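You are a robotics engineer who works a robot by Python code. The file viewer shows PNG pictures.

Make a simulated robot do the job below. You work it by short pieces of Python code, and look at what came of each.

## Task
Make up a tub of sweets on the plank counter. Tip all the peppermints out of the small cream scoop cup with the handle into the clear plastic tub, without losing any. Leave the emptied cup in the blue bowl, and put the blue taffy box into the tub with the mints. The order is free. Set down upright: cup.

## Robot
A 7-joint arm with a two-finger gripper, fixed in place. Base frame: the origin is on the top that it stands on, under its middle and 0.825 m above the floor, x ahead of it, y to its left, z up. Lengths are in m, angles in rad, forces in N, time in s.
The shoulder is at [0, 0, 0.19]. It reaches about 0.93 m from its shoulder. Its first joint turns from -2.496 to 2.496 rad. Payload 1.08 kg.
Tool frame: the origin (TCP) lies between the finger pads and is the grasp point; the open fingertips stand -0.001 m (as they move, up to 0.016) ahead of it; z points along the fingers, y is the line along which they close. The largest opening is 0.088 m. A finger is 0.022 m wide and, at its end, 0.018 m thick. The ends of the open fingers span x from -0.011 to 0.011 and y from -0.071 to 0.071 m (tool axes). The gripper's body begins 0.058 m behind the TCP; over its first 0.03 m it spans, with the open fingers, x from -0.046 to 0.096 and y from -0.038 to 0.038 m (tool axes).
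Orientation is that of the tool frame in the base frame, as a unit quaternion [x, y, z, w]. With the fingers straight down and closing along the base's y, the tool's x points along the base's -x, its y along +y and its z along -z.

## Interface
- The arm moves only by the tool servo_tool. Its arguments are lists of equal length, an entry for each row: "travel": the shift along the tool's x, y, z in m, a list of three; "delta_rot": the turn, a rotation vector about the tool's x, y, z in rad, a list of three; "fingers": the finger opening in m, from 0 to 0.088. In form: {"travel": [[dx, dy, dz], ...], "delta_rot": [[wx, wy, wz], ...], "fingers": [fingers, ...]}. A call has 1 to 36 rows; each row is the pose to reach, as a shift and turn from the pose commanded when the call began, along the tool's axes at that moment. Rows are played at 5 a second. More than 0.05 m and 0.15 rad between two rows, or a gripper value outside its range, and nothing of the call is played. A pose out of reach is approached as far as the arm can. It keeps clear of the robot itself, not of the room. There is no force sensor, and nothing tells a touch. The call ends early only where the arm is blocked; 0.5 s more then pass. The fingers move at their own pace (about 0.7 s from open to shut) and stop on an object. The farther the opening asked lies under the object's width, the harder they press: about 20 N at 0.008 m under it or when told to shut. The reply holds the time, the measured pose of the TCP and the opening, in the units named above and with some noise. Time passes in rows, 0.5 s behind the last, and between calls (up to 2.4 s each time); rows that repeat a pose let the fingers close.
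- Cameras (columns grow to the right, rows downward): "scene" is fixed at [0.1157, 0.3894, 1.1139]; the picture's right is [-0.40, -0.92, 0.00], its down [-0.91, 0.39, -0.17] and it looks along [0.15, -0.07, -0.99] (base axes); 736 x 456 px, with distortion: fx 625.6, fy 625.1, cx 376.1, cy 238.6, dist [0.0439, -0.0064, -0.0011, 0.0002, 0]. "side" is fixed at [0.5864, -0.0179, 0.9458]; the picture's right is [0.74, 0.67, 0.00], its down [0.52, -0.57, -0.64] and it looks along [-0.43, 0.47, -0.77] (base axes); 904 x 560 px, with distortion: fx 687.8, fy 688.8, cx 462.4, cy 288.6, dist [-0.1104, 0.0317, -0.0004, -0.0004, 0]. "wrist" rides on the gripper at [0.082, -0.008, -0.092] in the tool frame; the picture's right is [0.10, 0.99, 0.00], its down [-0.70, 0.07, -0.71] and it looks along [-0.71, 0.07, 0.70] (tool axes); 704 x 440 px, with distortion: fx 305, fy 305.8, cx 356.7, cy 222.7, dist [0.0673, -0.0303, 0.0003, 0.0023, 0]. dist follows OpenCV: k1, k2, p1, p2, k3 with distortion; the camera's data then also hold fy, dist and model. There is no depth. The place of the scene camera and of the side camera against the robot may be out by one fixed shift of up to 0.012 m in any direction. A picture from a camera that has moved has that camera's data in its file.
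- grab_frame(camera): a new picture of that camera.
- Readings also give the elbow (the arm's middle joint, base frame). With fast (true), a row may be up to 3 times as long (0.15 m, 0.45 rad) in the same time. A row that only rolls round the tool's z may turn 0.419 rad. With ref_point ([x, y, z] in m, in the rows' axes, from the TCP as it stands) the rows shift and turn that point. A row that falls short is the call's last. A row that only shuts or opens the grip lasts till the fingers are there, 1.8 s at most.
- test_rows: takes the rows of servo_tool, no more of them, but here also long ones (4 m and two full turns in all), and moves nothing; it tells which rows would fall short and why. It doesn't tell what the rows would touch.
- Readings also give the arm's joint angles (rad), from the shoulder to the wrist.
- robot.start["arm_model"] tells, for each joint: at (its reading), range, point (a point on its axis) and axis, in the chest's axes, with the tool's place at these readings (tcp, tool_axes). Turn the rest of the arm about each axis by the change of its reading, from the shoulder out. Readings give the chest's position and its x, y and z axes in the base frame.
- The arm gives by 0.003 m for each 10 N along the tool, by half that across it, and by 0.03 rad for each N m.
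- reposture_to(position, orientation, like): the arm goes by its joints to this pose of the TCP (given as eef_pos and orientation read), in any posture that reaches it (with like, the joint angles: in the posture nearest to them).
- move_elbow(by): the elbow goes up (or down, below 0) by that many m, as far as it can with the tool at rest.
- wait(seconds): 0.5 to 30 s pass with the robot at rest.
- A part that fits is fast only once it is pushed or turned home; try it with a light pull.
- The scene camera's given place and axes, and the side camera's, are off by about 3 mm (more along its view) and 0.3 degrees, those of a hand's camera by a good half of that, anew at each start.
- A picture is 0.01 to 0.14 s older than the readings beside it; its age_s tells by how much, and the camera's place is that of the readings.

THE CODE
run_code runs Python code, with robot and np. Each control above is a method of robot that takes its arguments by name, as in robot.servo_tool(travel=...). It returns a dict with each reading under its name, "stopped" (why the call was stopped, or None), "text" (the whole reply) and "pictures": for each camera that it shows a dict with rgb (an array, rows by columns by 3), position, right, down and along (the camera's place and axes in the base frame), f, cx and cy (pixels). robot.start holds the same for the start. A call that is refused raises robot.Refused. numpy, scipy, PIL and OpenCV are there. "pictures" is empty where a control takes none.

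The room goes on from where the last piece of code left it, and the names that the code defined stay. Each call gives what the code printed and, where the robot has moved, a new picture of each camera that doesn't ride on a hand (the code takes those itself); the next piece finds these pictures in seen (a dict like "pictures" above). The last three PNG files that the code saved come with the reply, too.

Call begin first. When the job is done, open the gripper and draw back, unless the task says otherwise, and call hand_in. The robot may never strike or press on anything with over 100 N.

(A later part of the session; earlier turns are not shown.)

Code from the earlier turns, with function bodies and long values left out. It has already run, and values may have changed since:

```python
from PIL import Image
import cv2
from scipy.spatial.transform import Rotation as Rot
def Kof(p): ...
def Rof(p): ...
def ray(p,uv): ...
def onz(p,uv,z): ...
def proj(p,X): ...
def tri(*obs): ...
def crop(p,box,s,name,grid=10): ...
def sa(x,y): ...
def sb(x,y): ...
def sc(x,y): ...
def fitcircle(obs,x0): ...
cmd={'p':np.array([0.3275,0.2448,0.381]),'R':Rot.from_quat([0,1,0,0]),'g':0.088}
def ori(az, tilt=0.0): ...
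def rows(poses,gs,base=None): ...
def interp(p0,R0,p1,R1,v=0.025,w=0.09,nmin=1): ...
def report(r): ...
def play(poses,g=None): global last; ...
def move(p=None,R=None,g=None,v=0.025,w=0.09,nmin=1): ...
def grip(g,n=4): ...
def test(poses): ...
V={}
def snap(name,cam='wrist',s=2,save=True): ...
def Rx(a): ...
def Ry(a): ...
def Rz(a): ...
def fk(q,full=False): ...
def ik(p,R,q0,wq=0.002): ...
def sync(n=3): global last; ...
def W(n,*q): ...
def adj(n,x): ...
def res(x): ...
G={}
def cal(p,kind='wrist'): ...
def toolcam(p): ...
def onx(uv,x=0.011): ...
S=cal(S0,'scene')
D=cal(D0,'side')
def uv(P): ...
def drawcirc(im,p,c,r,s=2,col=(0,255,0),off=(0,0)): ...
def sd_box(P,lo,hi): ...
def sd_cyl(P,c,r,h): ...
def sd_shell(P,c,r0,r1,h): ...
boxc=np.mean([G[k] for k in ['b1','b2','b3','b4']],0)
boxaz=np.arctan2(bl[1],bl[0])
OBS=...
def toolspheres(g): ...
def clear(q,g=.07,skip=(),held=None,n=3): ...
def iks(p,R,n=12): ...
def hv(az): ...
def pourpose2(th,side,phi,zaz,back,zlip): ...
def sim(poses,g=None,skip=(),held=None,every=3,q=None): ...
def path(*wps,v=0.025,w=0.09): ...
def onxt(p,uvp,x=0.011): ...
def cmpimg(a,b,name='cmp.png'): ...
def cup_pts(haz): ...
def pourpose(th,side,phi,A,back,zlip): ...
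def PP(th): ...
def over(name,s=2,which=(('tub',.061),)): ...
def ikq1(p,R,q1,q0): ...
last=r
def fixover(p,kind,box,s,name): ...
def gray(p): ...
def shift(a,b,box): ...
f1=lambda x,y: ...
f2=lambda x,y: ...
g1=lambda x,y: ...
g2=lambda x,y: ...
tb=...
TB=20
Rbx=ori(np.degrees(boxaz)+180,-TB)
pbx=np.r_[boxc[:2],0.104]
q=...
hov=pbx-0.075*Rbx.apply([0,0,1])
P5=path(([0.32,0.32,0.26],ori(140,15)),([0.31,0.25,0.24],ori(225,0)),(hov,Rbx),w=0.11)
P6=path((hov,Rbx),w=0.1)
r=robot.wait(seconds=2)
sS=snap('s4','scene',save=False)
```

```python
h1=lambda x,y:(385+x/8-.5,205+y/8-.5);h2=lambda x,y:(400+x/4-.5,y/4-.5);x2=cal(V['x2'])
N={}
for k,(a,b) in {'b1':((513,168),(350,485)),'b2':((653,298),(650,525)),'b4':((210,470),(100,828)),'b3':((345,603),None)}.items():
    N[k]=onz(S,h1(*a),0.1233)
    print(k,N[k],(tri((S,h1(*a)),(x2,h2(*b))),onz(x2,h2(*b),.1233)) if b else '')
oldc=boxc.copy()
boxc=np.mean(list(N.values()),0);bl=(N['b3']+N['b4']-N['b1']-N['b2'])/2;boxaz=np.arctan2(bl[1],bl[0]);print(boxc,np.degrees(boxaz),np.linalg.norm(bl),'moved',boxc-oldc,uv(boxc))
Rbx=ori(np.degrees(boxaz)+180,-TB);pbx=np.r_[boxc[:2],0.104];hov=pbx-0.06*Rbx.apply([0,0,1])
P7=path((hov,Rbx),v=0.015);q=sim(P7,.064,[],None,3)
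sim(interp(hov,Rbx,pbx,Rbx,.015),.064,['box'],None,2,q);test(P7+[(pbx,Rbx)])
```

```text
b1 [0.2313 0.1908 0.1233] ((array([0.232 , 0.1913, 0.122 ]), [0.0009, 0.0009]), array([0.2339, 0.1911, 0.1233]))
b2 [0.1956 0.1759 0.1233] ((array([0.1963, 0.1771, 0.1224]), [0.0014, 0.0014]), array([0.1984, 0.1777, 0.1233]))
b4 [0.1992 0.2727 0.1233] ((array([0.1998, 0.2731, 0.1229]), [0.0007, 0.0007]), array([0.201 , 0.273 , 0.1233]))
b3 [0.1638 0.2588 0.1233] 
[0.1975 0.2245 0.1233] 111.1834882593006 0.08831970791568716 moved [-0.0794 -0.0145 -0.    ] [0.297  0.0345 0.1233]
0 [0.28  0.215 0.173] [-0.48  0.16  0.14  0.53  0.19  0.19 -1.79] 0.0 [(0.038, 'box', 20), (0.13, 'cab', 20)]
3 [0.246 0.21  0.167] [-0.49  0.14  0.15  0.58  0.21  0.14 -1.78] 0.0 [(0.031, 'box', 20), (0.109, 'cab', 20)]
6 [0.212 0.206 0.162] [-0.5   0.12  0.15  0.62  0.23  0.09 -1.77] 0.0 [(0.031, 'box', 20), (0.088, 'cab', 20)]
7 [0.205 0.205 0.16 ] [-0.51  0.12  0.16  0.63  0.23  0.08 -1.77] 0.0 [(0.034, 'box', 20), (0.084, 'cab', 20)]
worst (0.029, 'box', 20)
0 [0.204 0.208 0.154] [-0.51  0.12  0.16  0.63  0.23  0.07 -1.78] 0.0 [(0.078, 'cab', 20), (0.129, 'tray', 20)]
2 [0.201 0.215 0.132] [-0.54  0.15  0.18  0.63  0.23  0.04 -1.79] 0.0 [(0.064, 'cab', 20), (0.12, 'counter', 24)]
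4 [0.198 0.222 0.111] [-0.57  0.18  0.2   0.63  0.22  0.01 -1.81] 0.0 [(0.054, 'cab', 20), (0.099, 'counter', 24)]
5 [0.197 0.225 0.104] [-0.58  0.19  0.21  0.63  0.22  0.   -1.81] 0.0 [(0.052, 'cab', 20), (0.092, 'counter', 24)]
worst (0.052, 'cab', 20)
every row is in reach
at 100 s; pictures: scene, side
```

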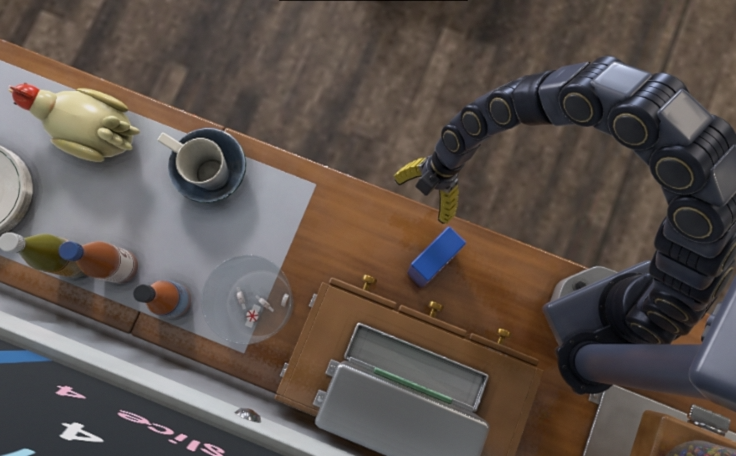

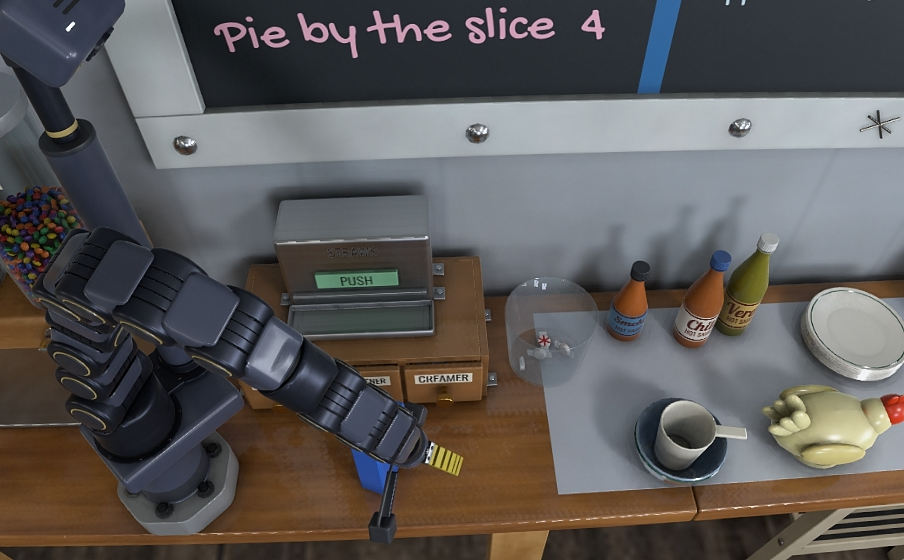

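```python
TB=16
q=np.array([-1.1,.4,0,.1,0,.4,.3])
for z in (0.26,0.2,0.14,0.107):
    q,e,er=ik(np.r_[tb[:2]+0.012*hv(-45)[:2],z],ori(225,-TB),q);print(z,q.round(2),round(e+.2*er,4),clear(q,.04,['box']))
Rbx=ori(np.degrees(boxaz)+180,-TB);pbx=np.r_[boxc[:2]+[0.0007,0.0003],0.104];hov=pbx-0.055*Rbx.apply([0,0,1])
P7=path((hov+[0,0,0.018],Rbx),(hov,Rbx),v=0.015);sim(P7,.064,[],None,0)
r=test(P7+[(pbx,Rbx)])
assert 'every row' in r['text']
play(P7)
def boxover(name):
    snap(name,save=False);p=cal(V[name]);im=cv2.resize(p['rgb'],None,fx=2,fy=2,interpolation=cv2.INTER_CUBIC)
    for k in N:
        x,y=(proj(p,N[k])[0]+.5)*2-.5;cv2.circle(im,(int(x),int(y)),4,(0,255,0),1)
    Image.fromarray(im).save(name+'.png')
boxover('x3')
```

```text
0.26 [-1.11  0.32 -0.03  0.17 -0.07  0.4   0.39] 0.0 [(0.078, 'wall', 18), (0.08, 'disp', 14), (0.129, 'tub', 24)]
0.2 [-1.1   0.34 -0.04  0.21 -0.08  0.34  0.42] 0.0 [(0.059, 'disp', 14), (0.071, 'tub', 24), (0.078, 'wall', 18)]
0.14 [-1.1   0.37 -0.04  0.23 -0.09  0.29  0.44] 0.0 [(0.02, 'tub', 24), (0.059, 'disp', 14), (0.068, 'tray', 14)]
0.107 [-1.09  0.39 -0.04  0.23 -0.1   0.26  0.46] 0.0 [(0.014, 'tub', 24), (0.036, 'cab', 14), (0.048, 'tray', 14)]
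worst (0.03, 'box', 20)
every row is in reach
t 102.6 p [0.2043 0.2131 0.1561] err [ 0.0006  0.0024 -0.0008] rot err [0.007 0.001 0.002] open 0.0651 q [-0.585, 0.12, 0.12, 0.623, 0.23, 0.084, -1.672] stopped None
at 103 s; pictures: scene, side, x3.png
```

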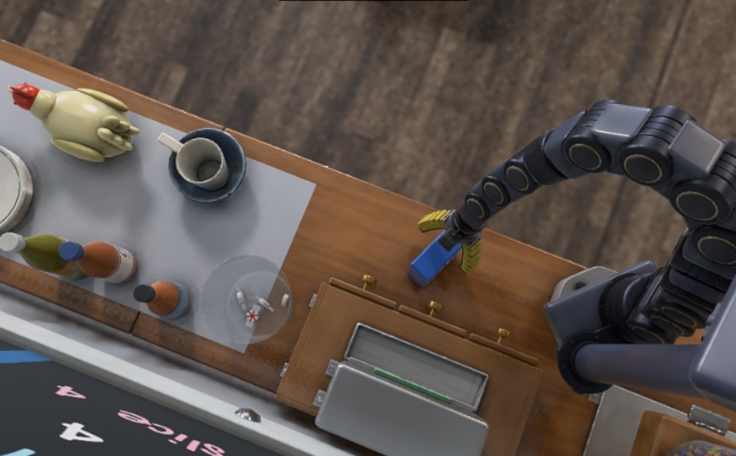

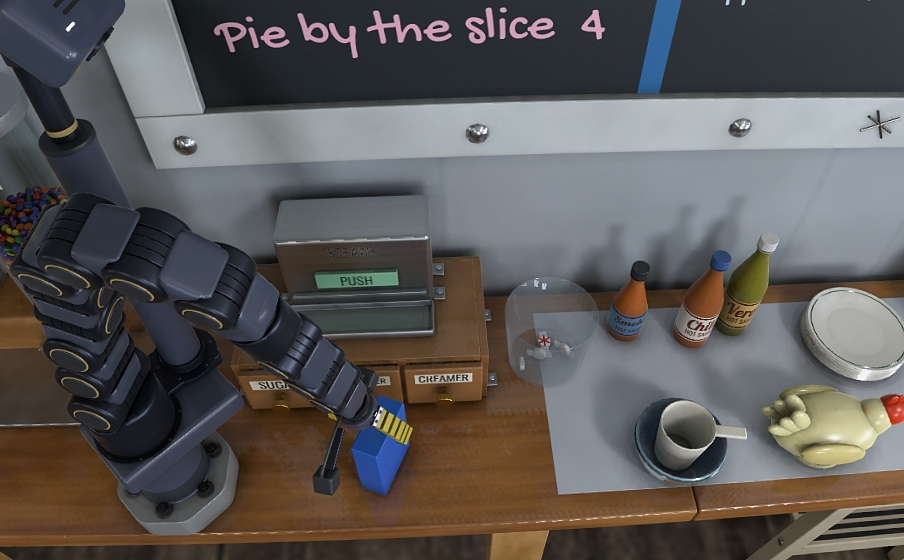

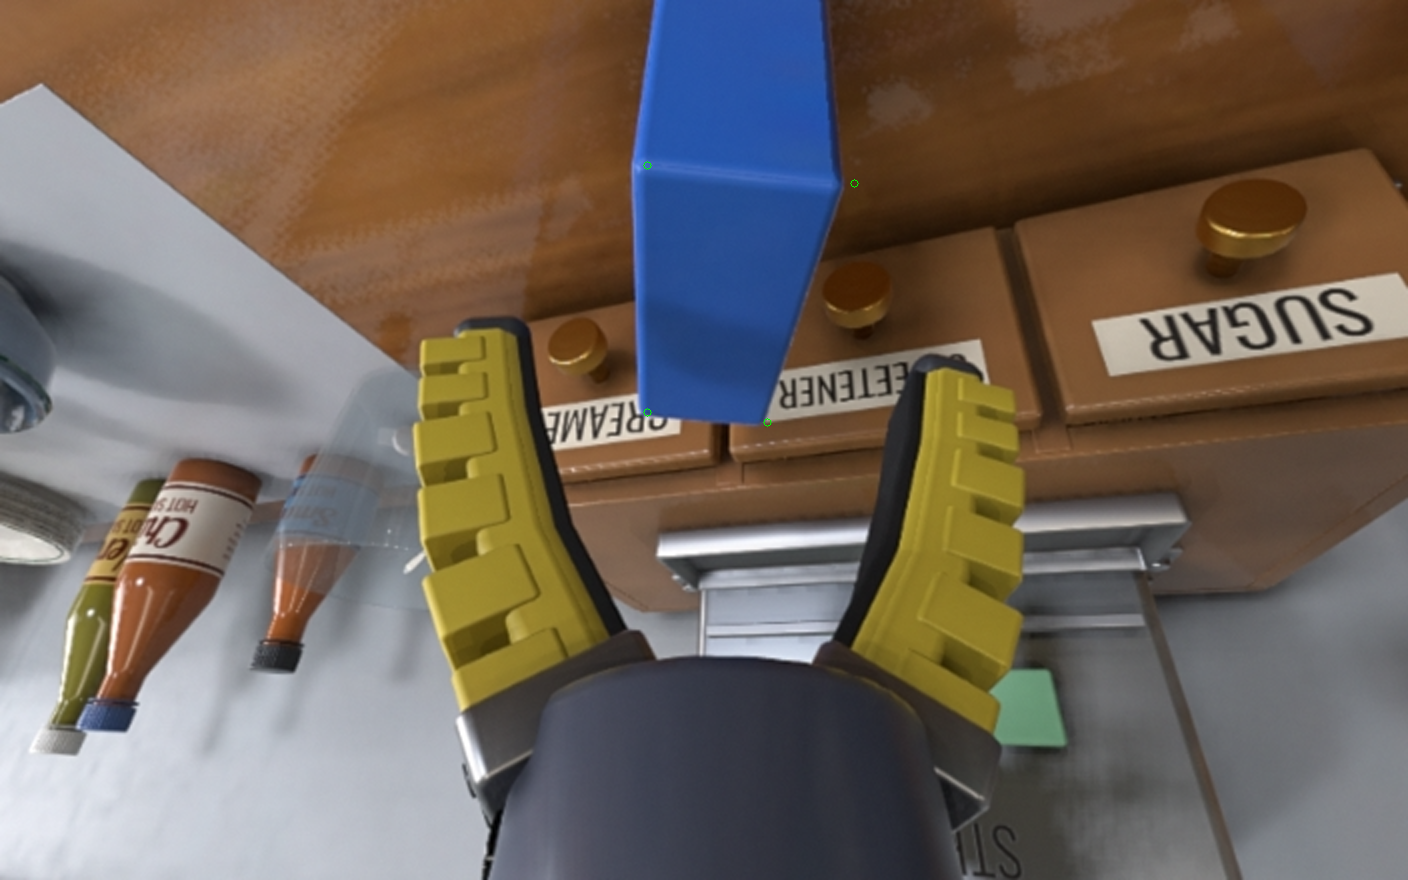

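```python
x3=cal(V['x3']);pt=np.array(last['eef_pos']);Rt=Rot.from_quat(last['orientation'])
C4=np.array([onz(x3,sc(*a),.1233) for a in [(633,163),(841,182),(766,424),(639,415)]])
T4=Rt.inv().apply(C4-pt);print(T4,T4.mean(0),'width',np.linalg.norm(C4[0]-C4[1]),np.linalg.norm(C4[2]-C4[3]))
print('finger mid',[(onxt(x3,a)[1]+onxt(x3,b)[1])/2 for a,b in [((530,325),(910,365)),((568,505),(886,535))]])
c=C4.mean(0);print(c,boxc)
err=pt-cmd['p']
pbx=np.r_[c[:2],0.104]-np.r_[err[:2],0]*0.7
move(pbx,Rbx,v=0.012)
boxover('x4')
```

```text
[[ 0.0388 -0.0197  0.0228]
 [ 0.0395  0.0192  0.0226]
 [-0.0467  0.021   0.0479]
 [-0.0473 -0.0194  0.0481]] [-0.0039  0.0002  0.0353] width 0.03891795346157283 0.04044161099984046
finger mid [np.float64(2.172872536149867e-05), np.float64(0.0005206493463344765)]
[0.1991 0.2258 0.1233] [0.1975 0.2245 0.1233]
t 104.1 p [0.1981 0.2257 0.105 ] err [-0.0006  0.0016  0.001 ] rot err [0.006 0.003 0.006] open 0.0651 q [-0.639, 0.187, 0.164, 0.625, 0.195, 0.012, -1.684] stopped None
at 104 s; pictures: scene, side, x4.png
```

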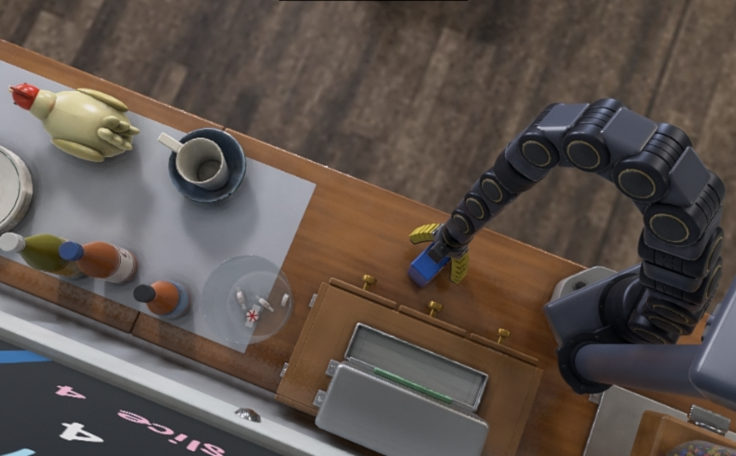

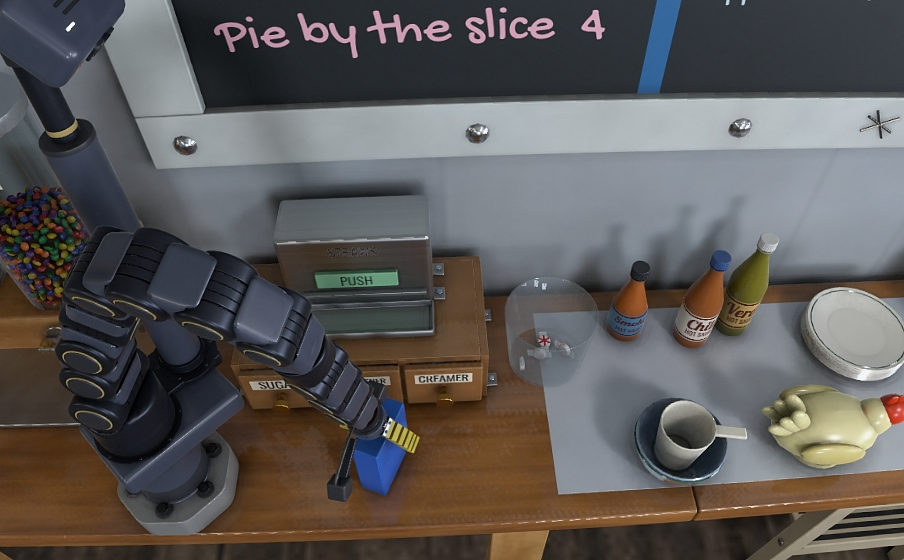

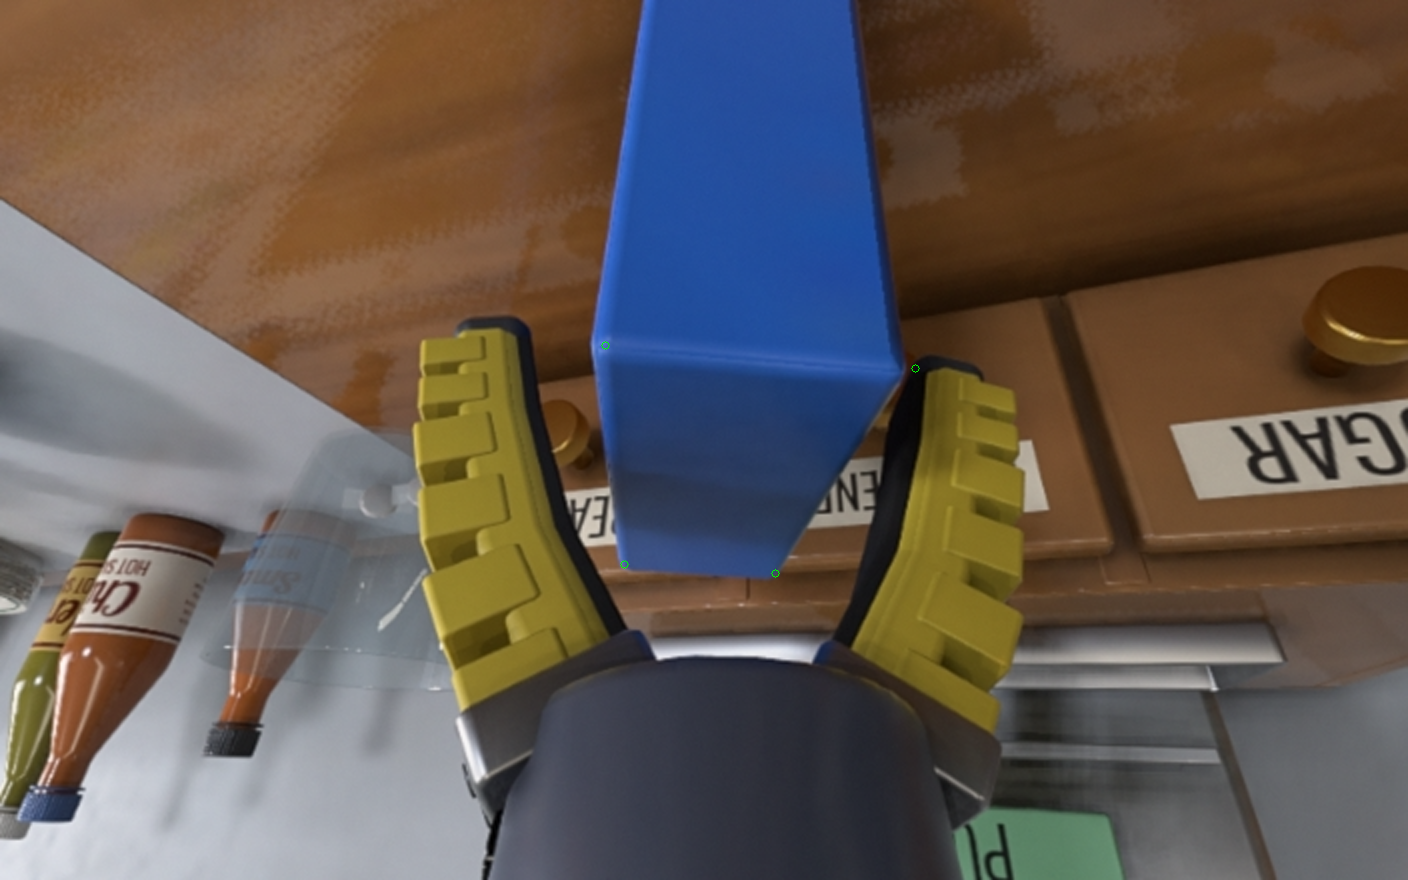

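```python
grip(0.046,3)
grip(0.029,5)
pgb=np.array(last['eef_pos']);Rgb=Rot.from_quat(last['orientation'])
snap('x5',save=False)
move(cmd['p']+[0.004,0,0.02],v=0.008)
robot.wait(seconds=1.5)
snap('x6',save=False);cmpimg('x5','x6')
```

```text
t 105.0 p [0.1982 0.2257 0.105 ] err [-0.0005  0.0016  0.001 ] rot err [ 0.002 -0.001 -0.001] open 0.0478 q [-0.641, 0.187, 0.162, 0.627, 0.201, 0.009, -1.679] stopped None
t 106.8 p [0.1983 0.2257 0.1052] err [-0.0004  0.0016  0.0012] rot err [ 0.002 -0.001 -0.001] open 0.0377 q [-0.641, 0.187, 0.162, 0.627, 0.201, 0.009, -1.681] stopped None
t 108.1 p [0.2028 0.2235 0.1237] err [ 0.0001 -0.0006 -0.0003] rot err [ 0.002 -0.001 -0.001] open 0.0377 q [-0.632, 0.162, 0.143, 0.621, 0.209, 0.038, -1.656] stopped None
at 110 s; pictures: scene, side, cmp.png
```

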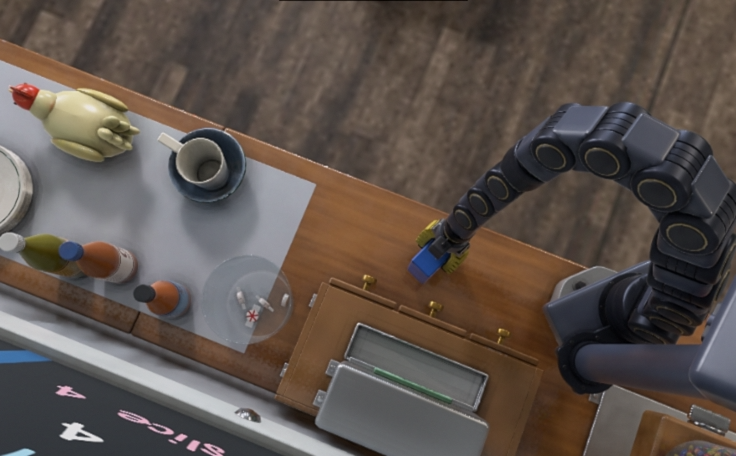

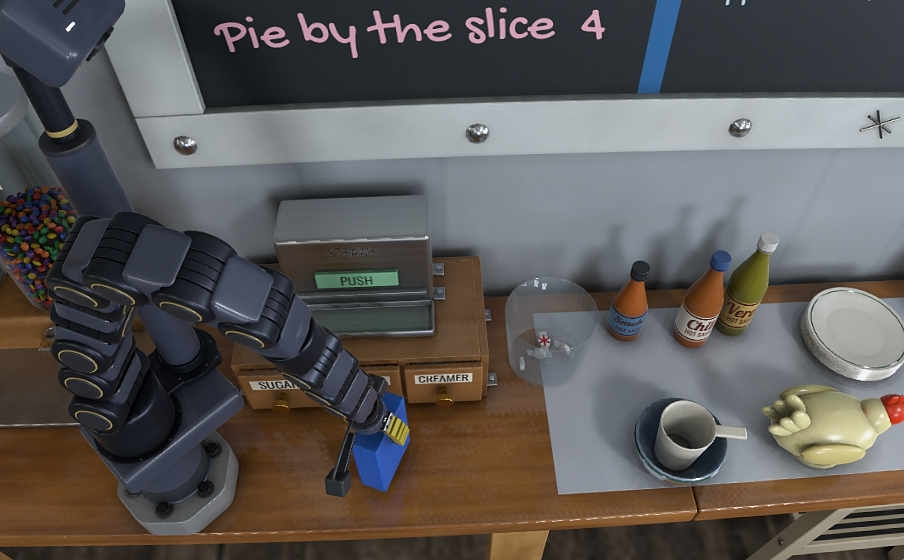

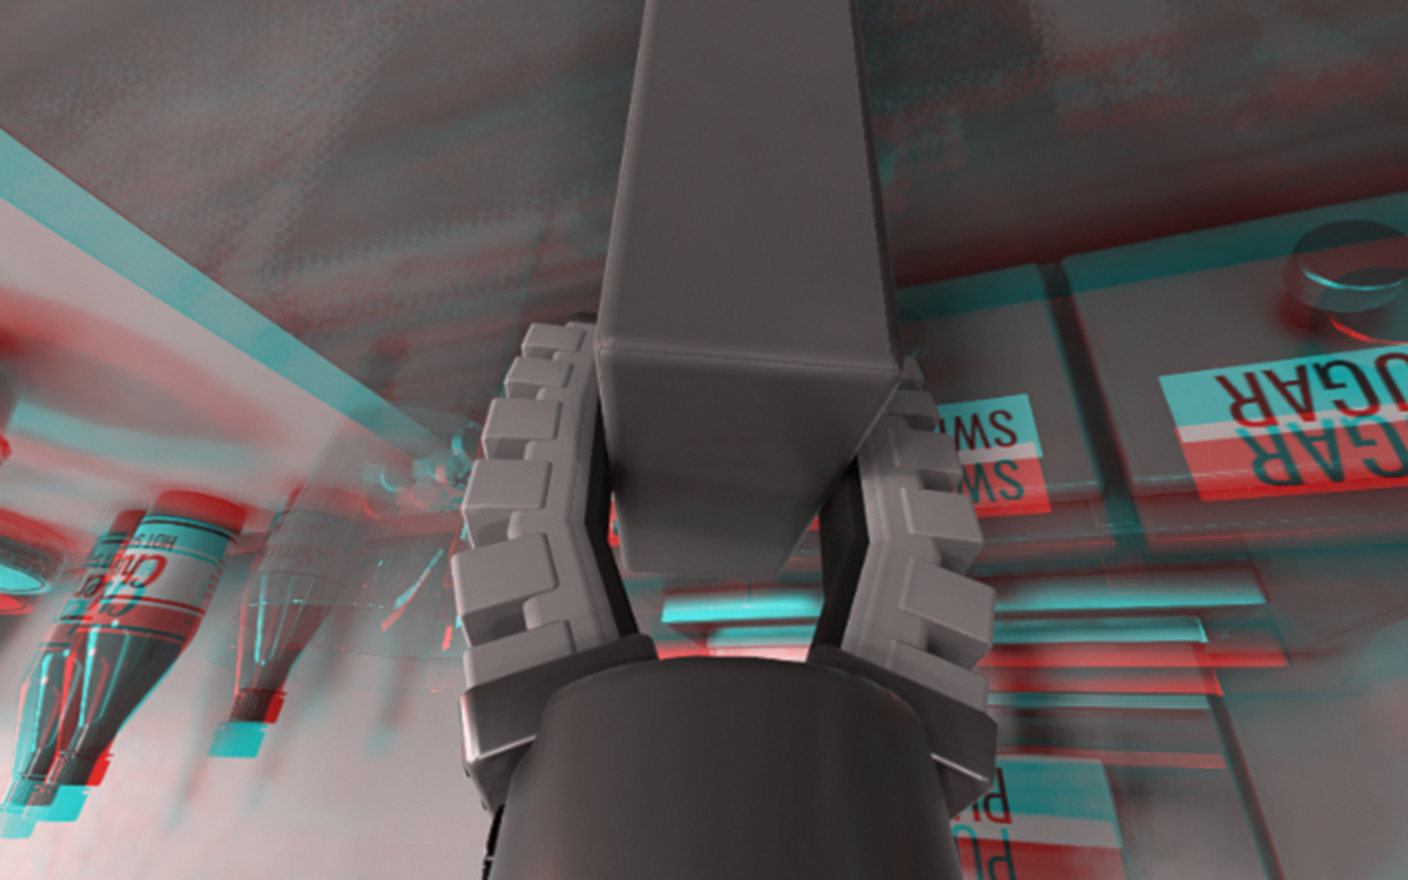

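```python
bp=np.array([[x,y,z] for x in np.linspace(-.0445,.0445,5) for y in (-.0195,.0195) for z in np.linspace(0,.123,7)])
heldb=Rbx.inv().apply(bp@Rz(boxaz).T+[0,0,-0.105])
Rtub=ori(225,-TB);nn=hv(-45);tc=np.r_[tb[:2],0]
P8=path(([0.25,0.23,0.2],Rbx),([0.31,0.36,0.262],ori(250,-TB)),(tc+0.012*nn+[0,0,0.26],Rtub),v=0.018)
print(len(P8));sim(P8,.04,['box'],heldb,4);r=test(P8[:36])
assert 'every row' in r['text']
play(P8)
def boxviews(tag):
    sS=snap('s_'+tag,'scene',save=False);sD=snap('d_'+tag,'side',save=False);w=snap('w_'+tag,save=False);over('w_'+tag)
    pt=np.array(last['eef_pos']);Rt=Rot.from_quat(last['orientation'])
    ims=[]
    for p,pc,box in ((sS,S,(170,220,310,360)),(sD,D,(480,250,620,390))):
        im=crop(p,box,6,'a.png');drawcirc(im,pc,tb,tb[3],6,off=box[:2])
        for k in (0,7,56,63,6,13,62,69):
            x,y=(proj(pc,pt+Rt.apply(heldb[k]))[0]-box[:2]+.5)*6;cv2.circle(im,(int(x),int(y)),3,(255,0,0),-1)
        ims.append(im)
    Image.fromarray(np.hstack(ims)).save('a.png')
boxviews('0')
```

```text
32
0 [0.207 0.225 0.132] [-0.63  0.15  0.14  0.61  0.21  0.06 -1.65] 0.0 [(0.027, 'counter', 32), (0.038, 'cab', 88)]
4 [0.239 0.229 0.182] [-0.6   0.12  0.1   0.57  0.2   0.15 -1.6 ] 0.0 [(0.056, 'cab', 89), (0.077, 'counter', 32)]
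8 [0.257 0.246 0.207] [-0.62  0.12  0.07  0.53  0.24  0.2  -1.49] 0.0 [(0.056, 'cab', 88), (0.102, 'counter', 32)]
12 [0.28  0.295 0.231] [-0.69  0.13 -0.    0.48  0.36  0.22 -1.16] 0.0 [(0.039, 'cab', 88), (0.105, 'tray', 88)]
16 [0.303 0.344 0.255] [-0.7   0.16 -0.09  0.41  0.41  0.26 -0.77] 0.0 [(0.05, 'cab', 74), (0.084, 'tub', 88)]
20 [0.305 0.378 0.262] [-0.71  0.18 -0.14  0.37  0.42  0.29 -0.52] 0.0 [(0.051, 'cab', 60), (0.061, 'tub', 88)]
24 [0.288 0.436 0.261] [-0.75  0.22 -0.2   0.31  0.38  0.32 -0.16] 0.0 [(0.034, 'tub', 88), (0.043, 'cab', 32)]
28 [0.27  0.497 0.26 ] [-0.8   0.28 -0.22  0.22  0.22  0.37  0.24] 0.0 [(0.033, 'tub', 39), (0.053, 'cab', 32)]
31 [0.261 0.528 0.26 ] [-0.87  0.33 -0.2   0.15  0.1   0.42  0.42] 0.0 [(0.037, 'tub', 25), (0.063, 'cab', 32)]
worst (0.027, 'counter', 32)
every row is in reach
t 116.3 p [0.2631 0.5281 0.2612] err [ 0.0017 -0.0002  0.0012] rot err [-0.     0.003  0.003] open 0.0377 q [-0.56, 0.351, -0.379, 0.075, 0.216, 0.471, 0.497] stopped None
at 116 s; pictures: scene, side, w_0.png, a.png
```

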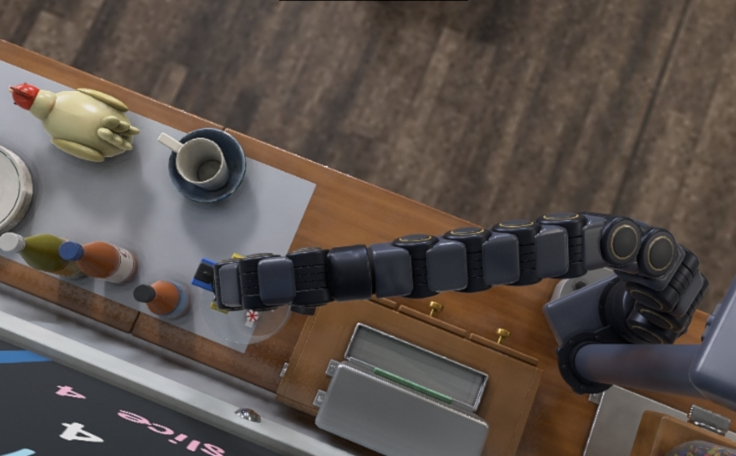

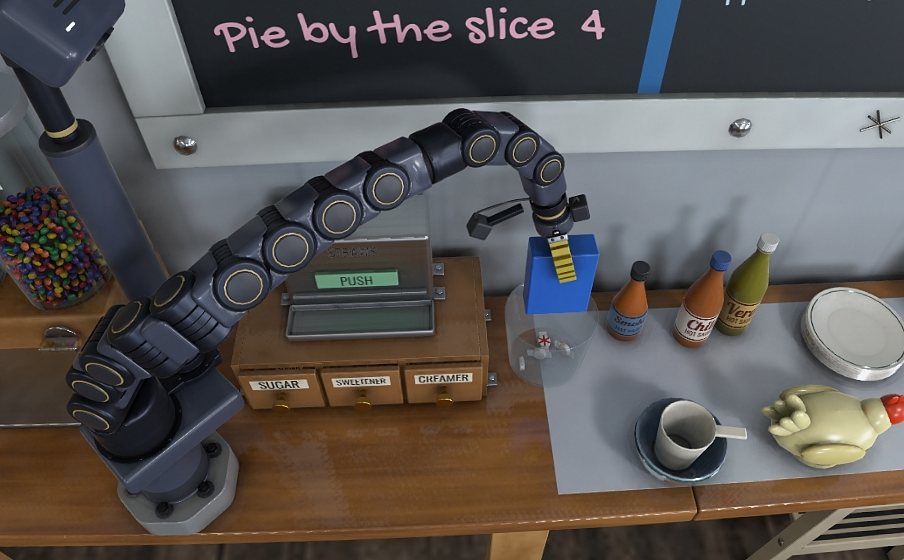

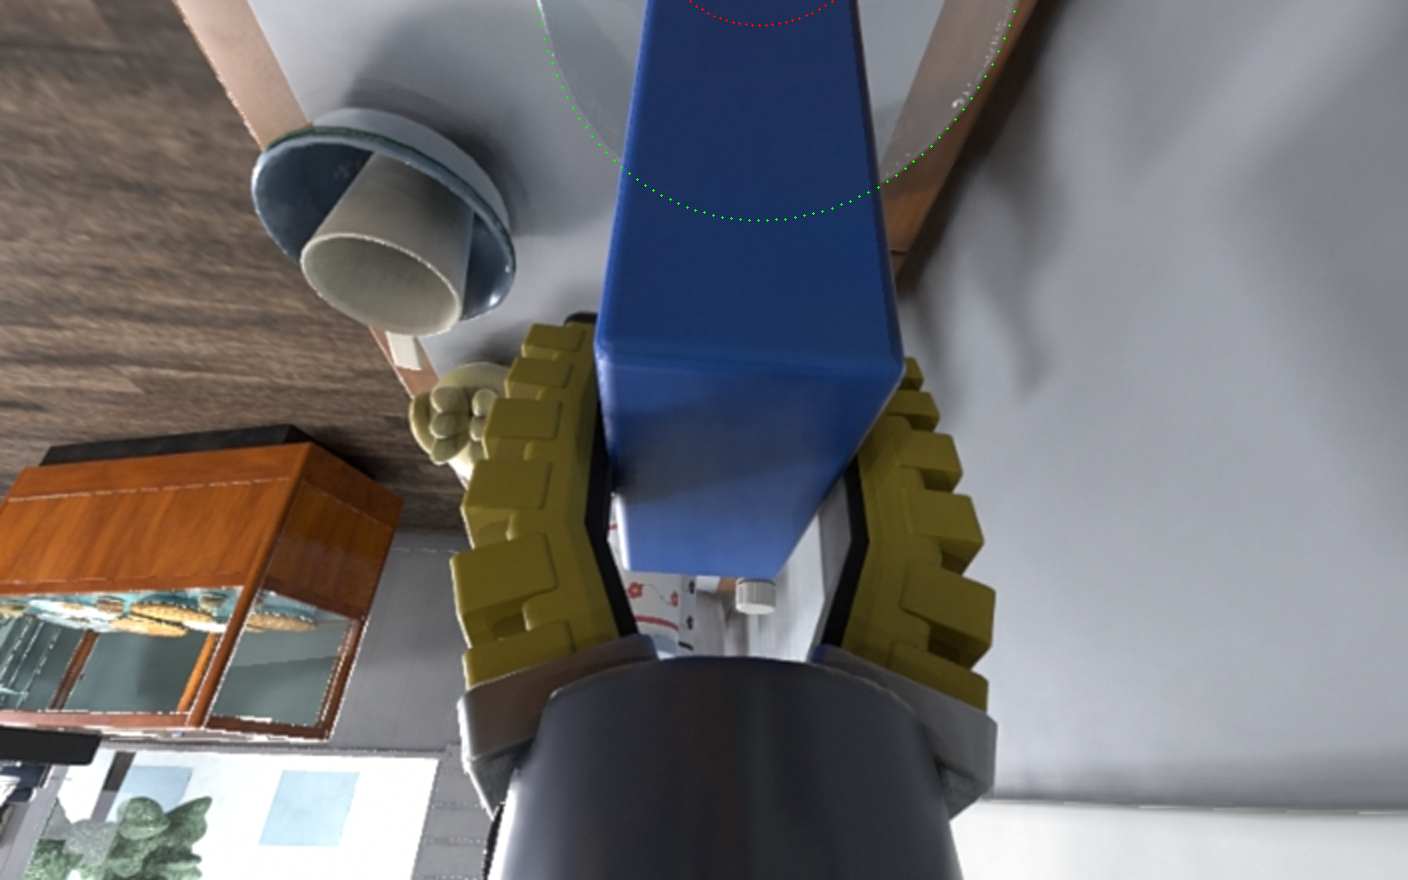

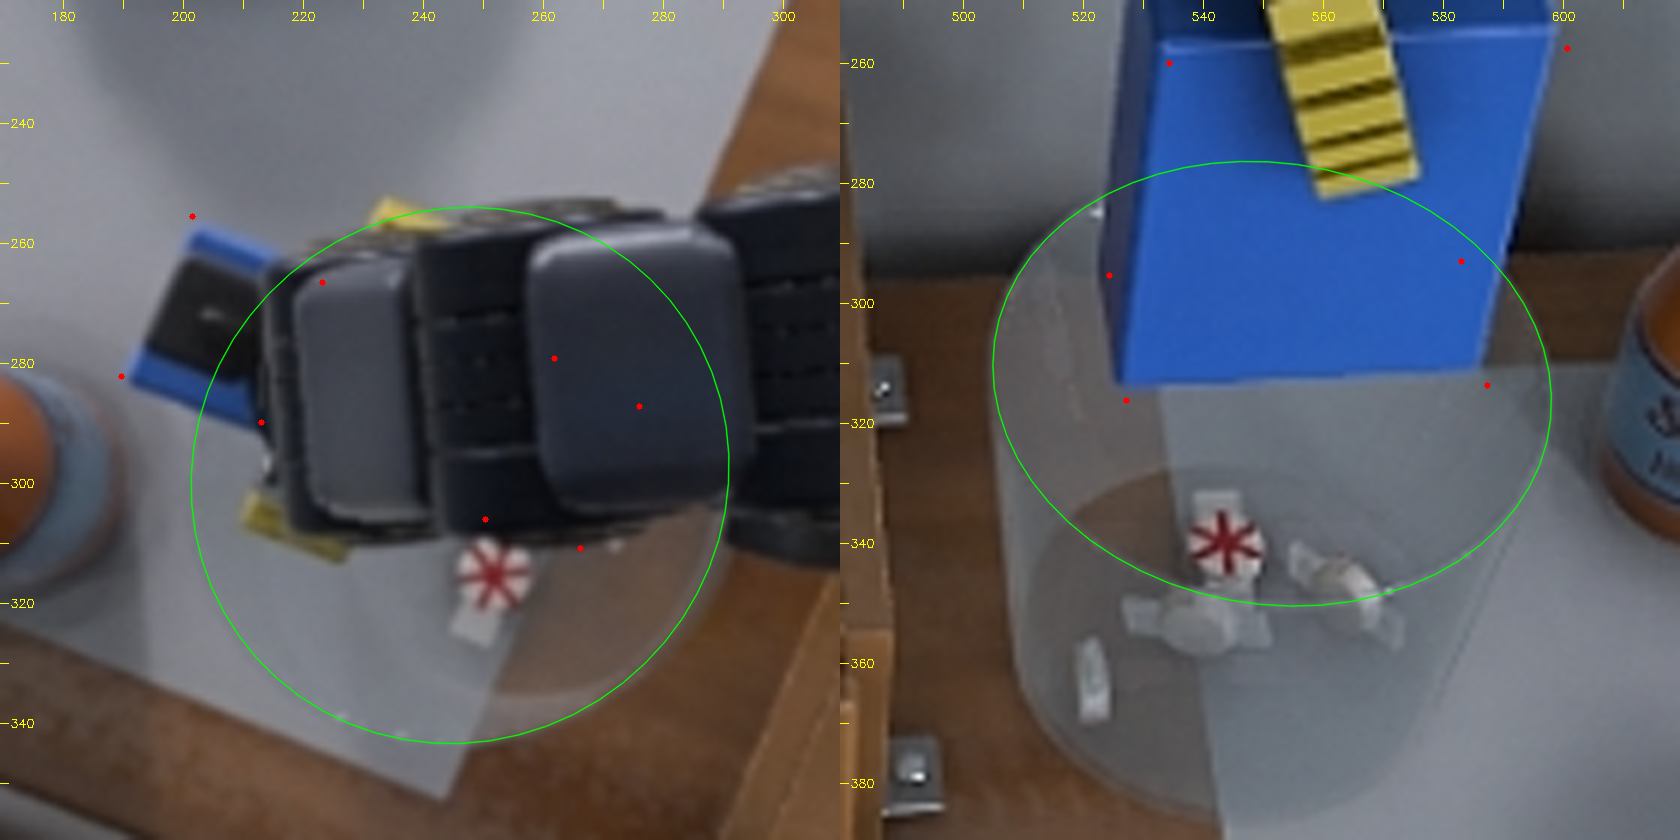

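```python
Rtub=ori(203,-TB);nn=hv(-67);aa=hv(23);off=np.array([0.002,-0.001,0])
def bpose(n,a,zb): return tc+off+n*nn+a*aa+[0,0,zb+0.105]
P9=path((bpose(0.004,0,0.135),ori(218,-TB)),(bpose(0.003,0,0.08),Rtub),(bpose(0.003,0,0.045),Rtub),v=0.012,w=0.05)
sim(P9,.04,['box'],heldb,3);r=test(P9+[(bpose(0,0,0.005),Rtub)])
assert 'every row' in r['text']
play(P9);boxviews('1')
```

```text
0 [0.26  0.529 0.256] [-0.56  0.35 -0.38  0.08  0.21  0.47  0.53] 0.0 [(0.034, 'tub', 81), (0.061, 'cab', 32)]
3 [0.257 0.532 0.24 ] [-0.59  0.36 -0.38  0.08  0.16  0.46  0.66] 0.0 [(0.024, 'tub', 25), (0.051, 'cab', 25)]
6 [0.256 0.532 0.217] [-0.61  0.38 -0.39  0.09  0.11  0.45  0.79] 0.0 [(0.019, 'tub', 81), (0.045, 'cab', 25)]
9 [0.256 0.533 0.19 ] [-0.64  0.4  -0.38  0.09  0.03  0.44  0.95] 0.0 [(0.016, 'tub', 81), (0.044, 'cab', 26)]
12 [0.256 0.533 0.167] [-0.64  0.41 -0.39  0.09  0.    0.43  1.  ] 0.0 [(0.014, 'tub', 81), (0.044, 'cab', 25)]
14 [0.256 0.533 0.15 ] [-0.63  0.42 -0.39  0.1  -0.02  0.42  1.01] 0.0 [(0.013, 'tub', 81), (0.044, 'cab', 25)]
worst (0.013, 'tub', 81)
every row is in reach
t 119.6 p [0.2568 0.5328 0.1507] err [ 0.0007 -0.0002  0.0007] rot err [0.001 0.003 0.004] open 0.0377 q [-0.688, 0.412, -0.36, 0.115, -0.016, 0.403, 0.997] stopped None
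at 120 s; pictures: scene, side, w_1.png, a.png
```

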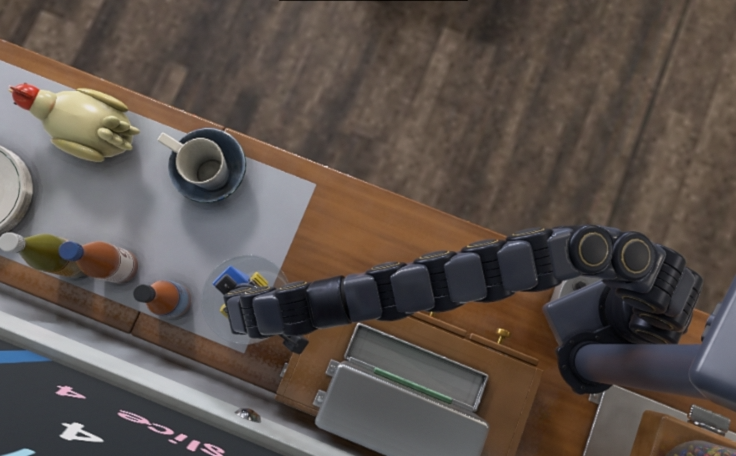

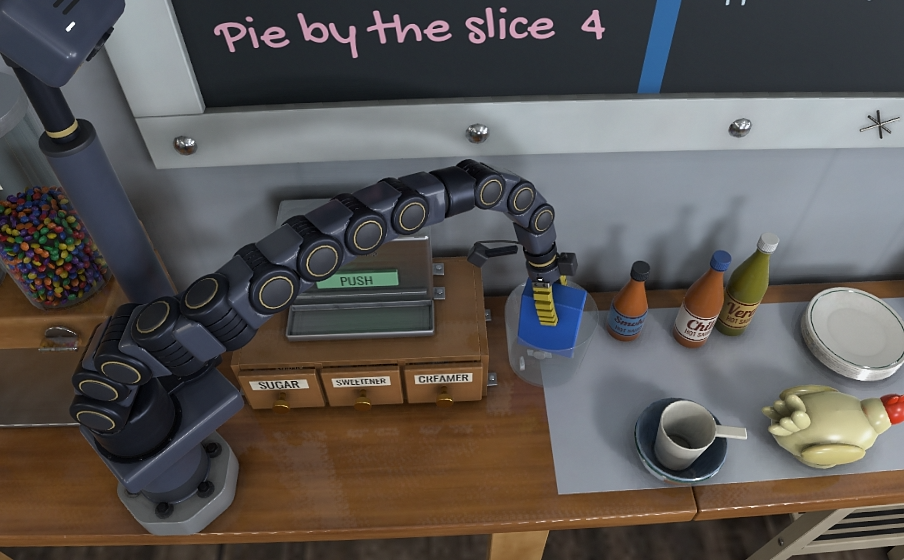

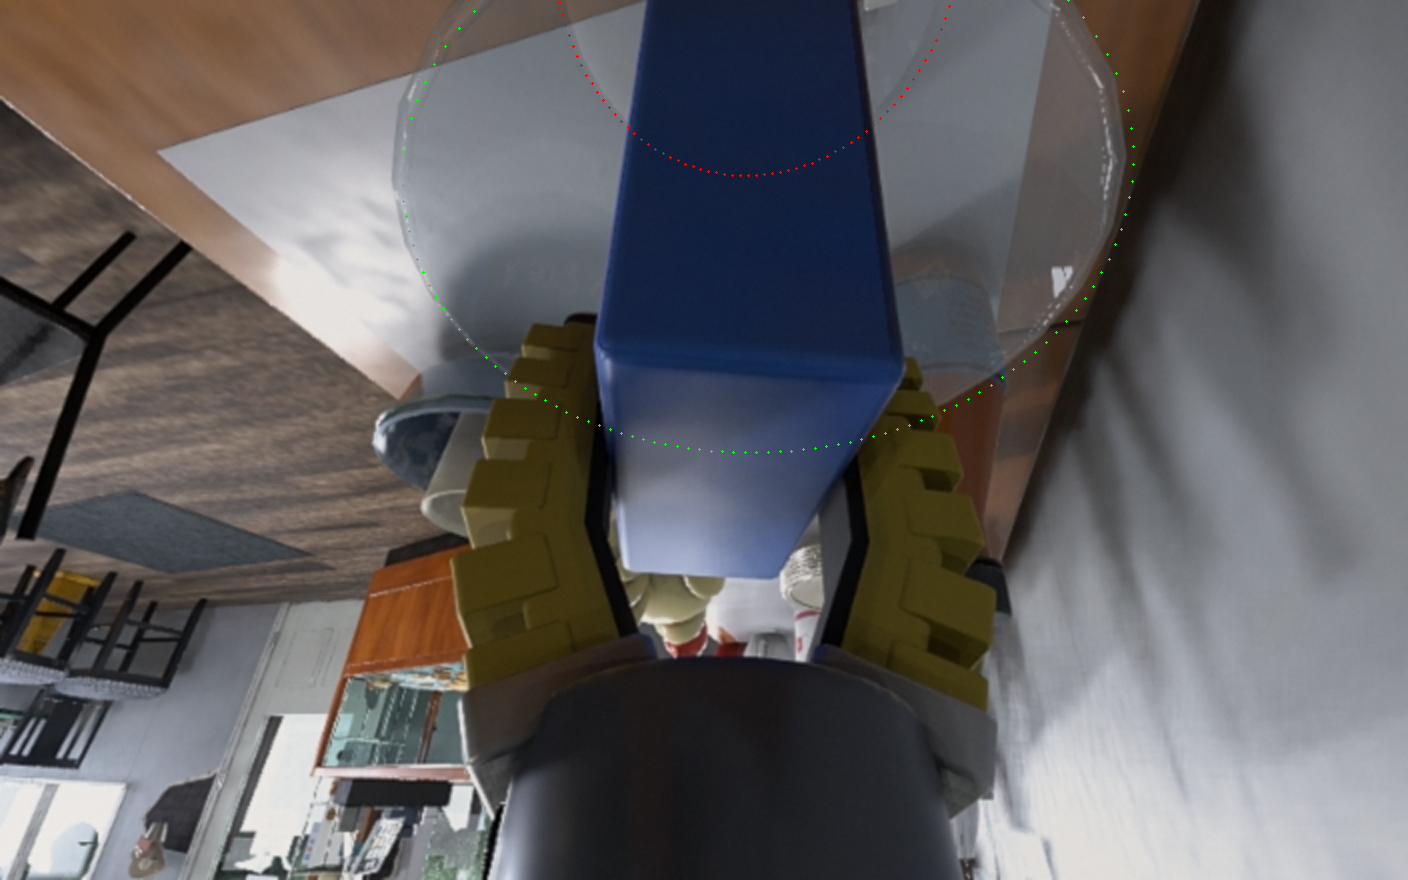

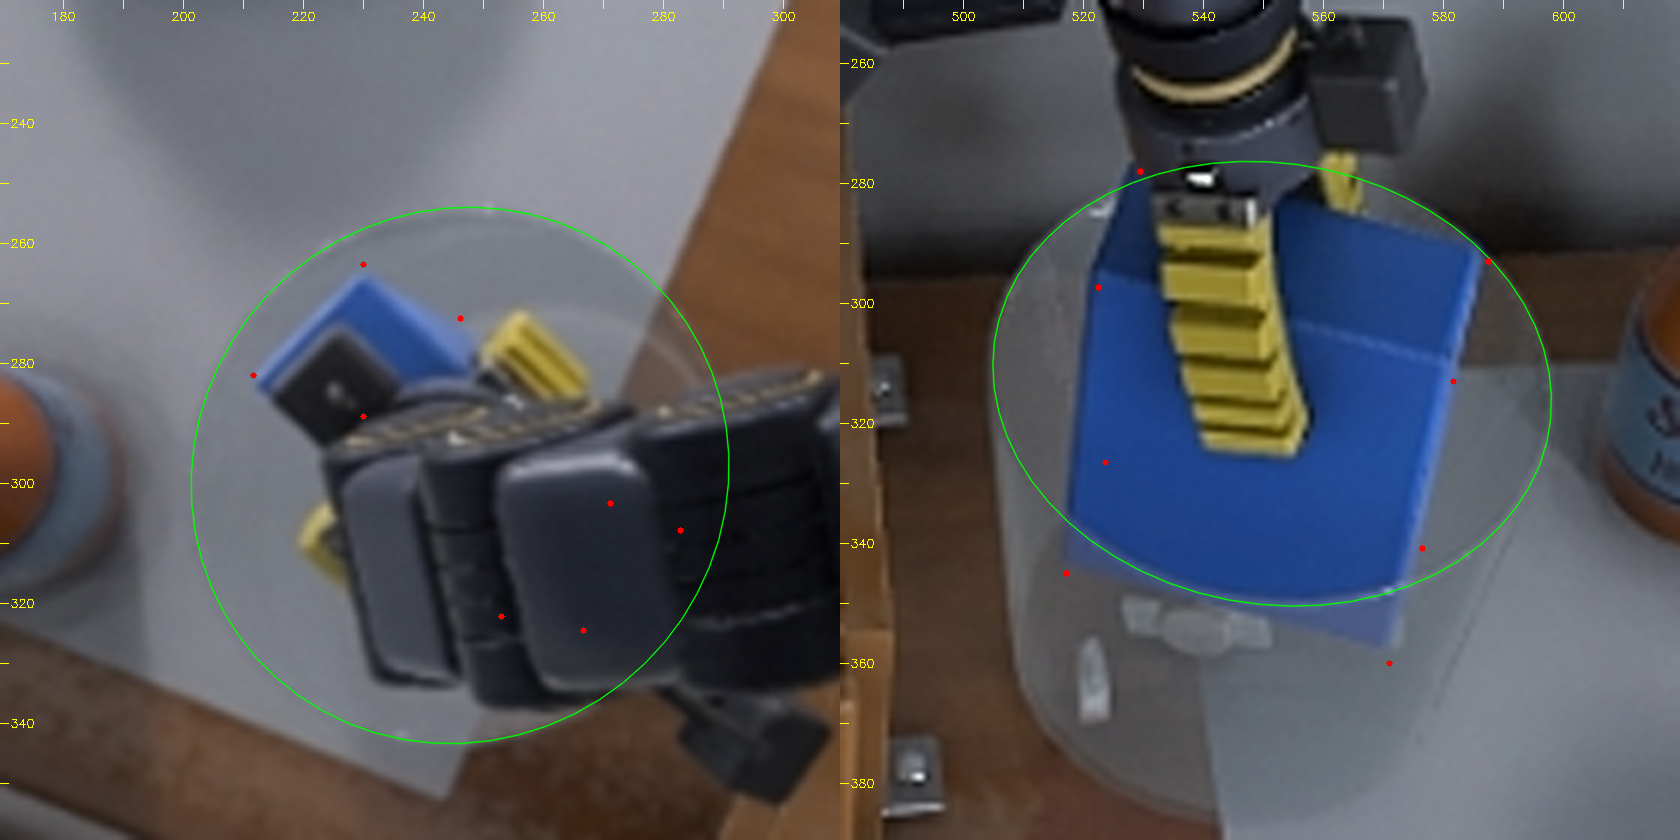

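```python
move(bpose(0.007,0,0.030),v=0.006)
prev=snap('y0',save=False);ref=prev
def step(n,a,zb,nmin=2):
    global prev
    r=move(bpose(n,a,zb),nmin=nmin);p=snap('y1',save=False)
    b=shift(ref,p,(290,150,460,200));bg=shift(prev,p,(60,30,190,130));prev=p
    print('   ',n,zb,'box',b,'bg',bg);return b,bg,r
for zb in (0.027,0.025,0.023):
    b,bg,r=step(0.007,0,zb)
    if np.linalg.norm(b)>0.7: break
boxviews('2')
```

```text
t 120.9 p [0.2578 0.529  0.1365] err [ 0.0001 -0.0003  0.0015] rot err [ 0.003 -0.001 -0.   ] open 0.0377 q [-0.682, 0.414, -0.363, 0.129, -0.019, 0.384, 1.004] stopped None
t 121.6 p [0.2581 0.5293 0.1324] err [ 0.0004 -0.      0.0004] rot err [ 0.001 -0.003 -0.001] open 0.0377 q [-0.682, 0.417, -0.363, 0.127, -0.026, 0.382, 1.007] stopped None
    0.007 0.027 box [0.01 0.01] bg [-1.72  2.14]
t 122.2 p [0.2568 0.529  0.1313] err [-0.0009 -0.0003  0.0013] rot err [ 0.003 -0.001 -0.   ] open 0.0377 q [-0.682, 0.417, -0.363, 0.129, -0.026, 0.38, 1.009] stopped None
    0.007 0.025 box [0.01 0.  ] bg [-0.79  2.01]
t 122.8 p [0.2583 0.5297 0.1288] err [0.0006 0.0004 0.0008] rot err [ 0.003 -0.001 -0.   ] open 0.0377 q [-0.684, 0.419, -0.363, 0.129, -0.03, 0.379, 1.011] stopped None
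    0.007 0.023 box [-0.03  0.  ] bg [-1.39  1.33]
at 123 s; pictures: scene, side, w_2.png, a.png
```

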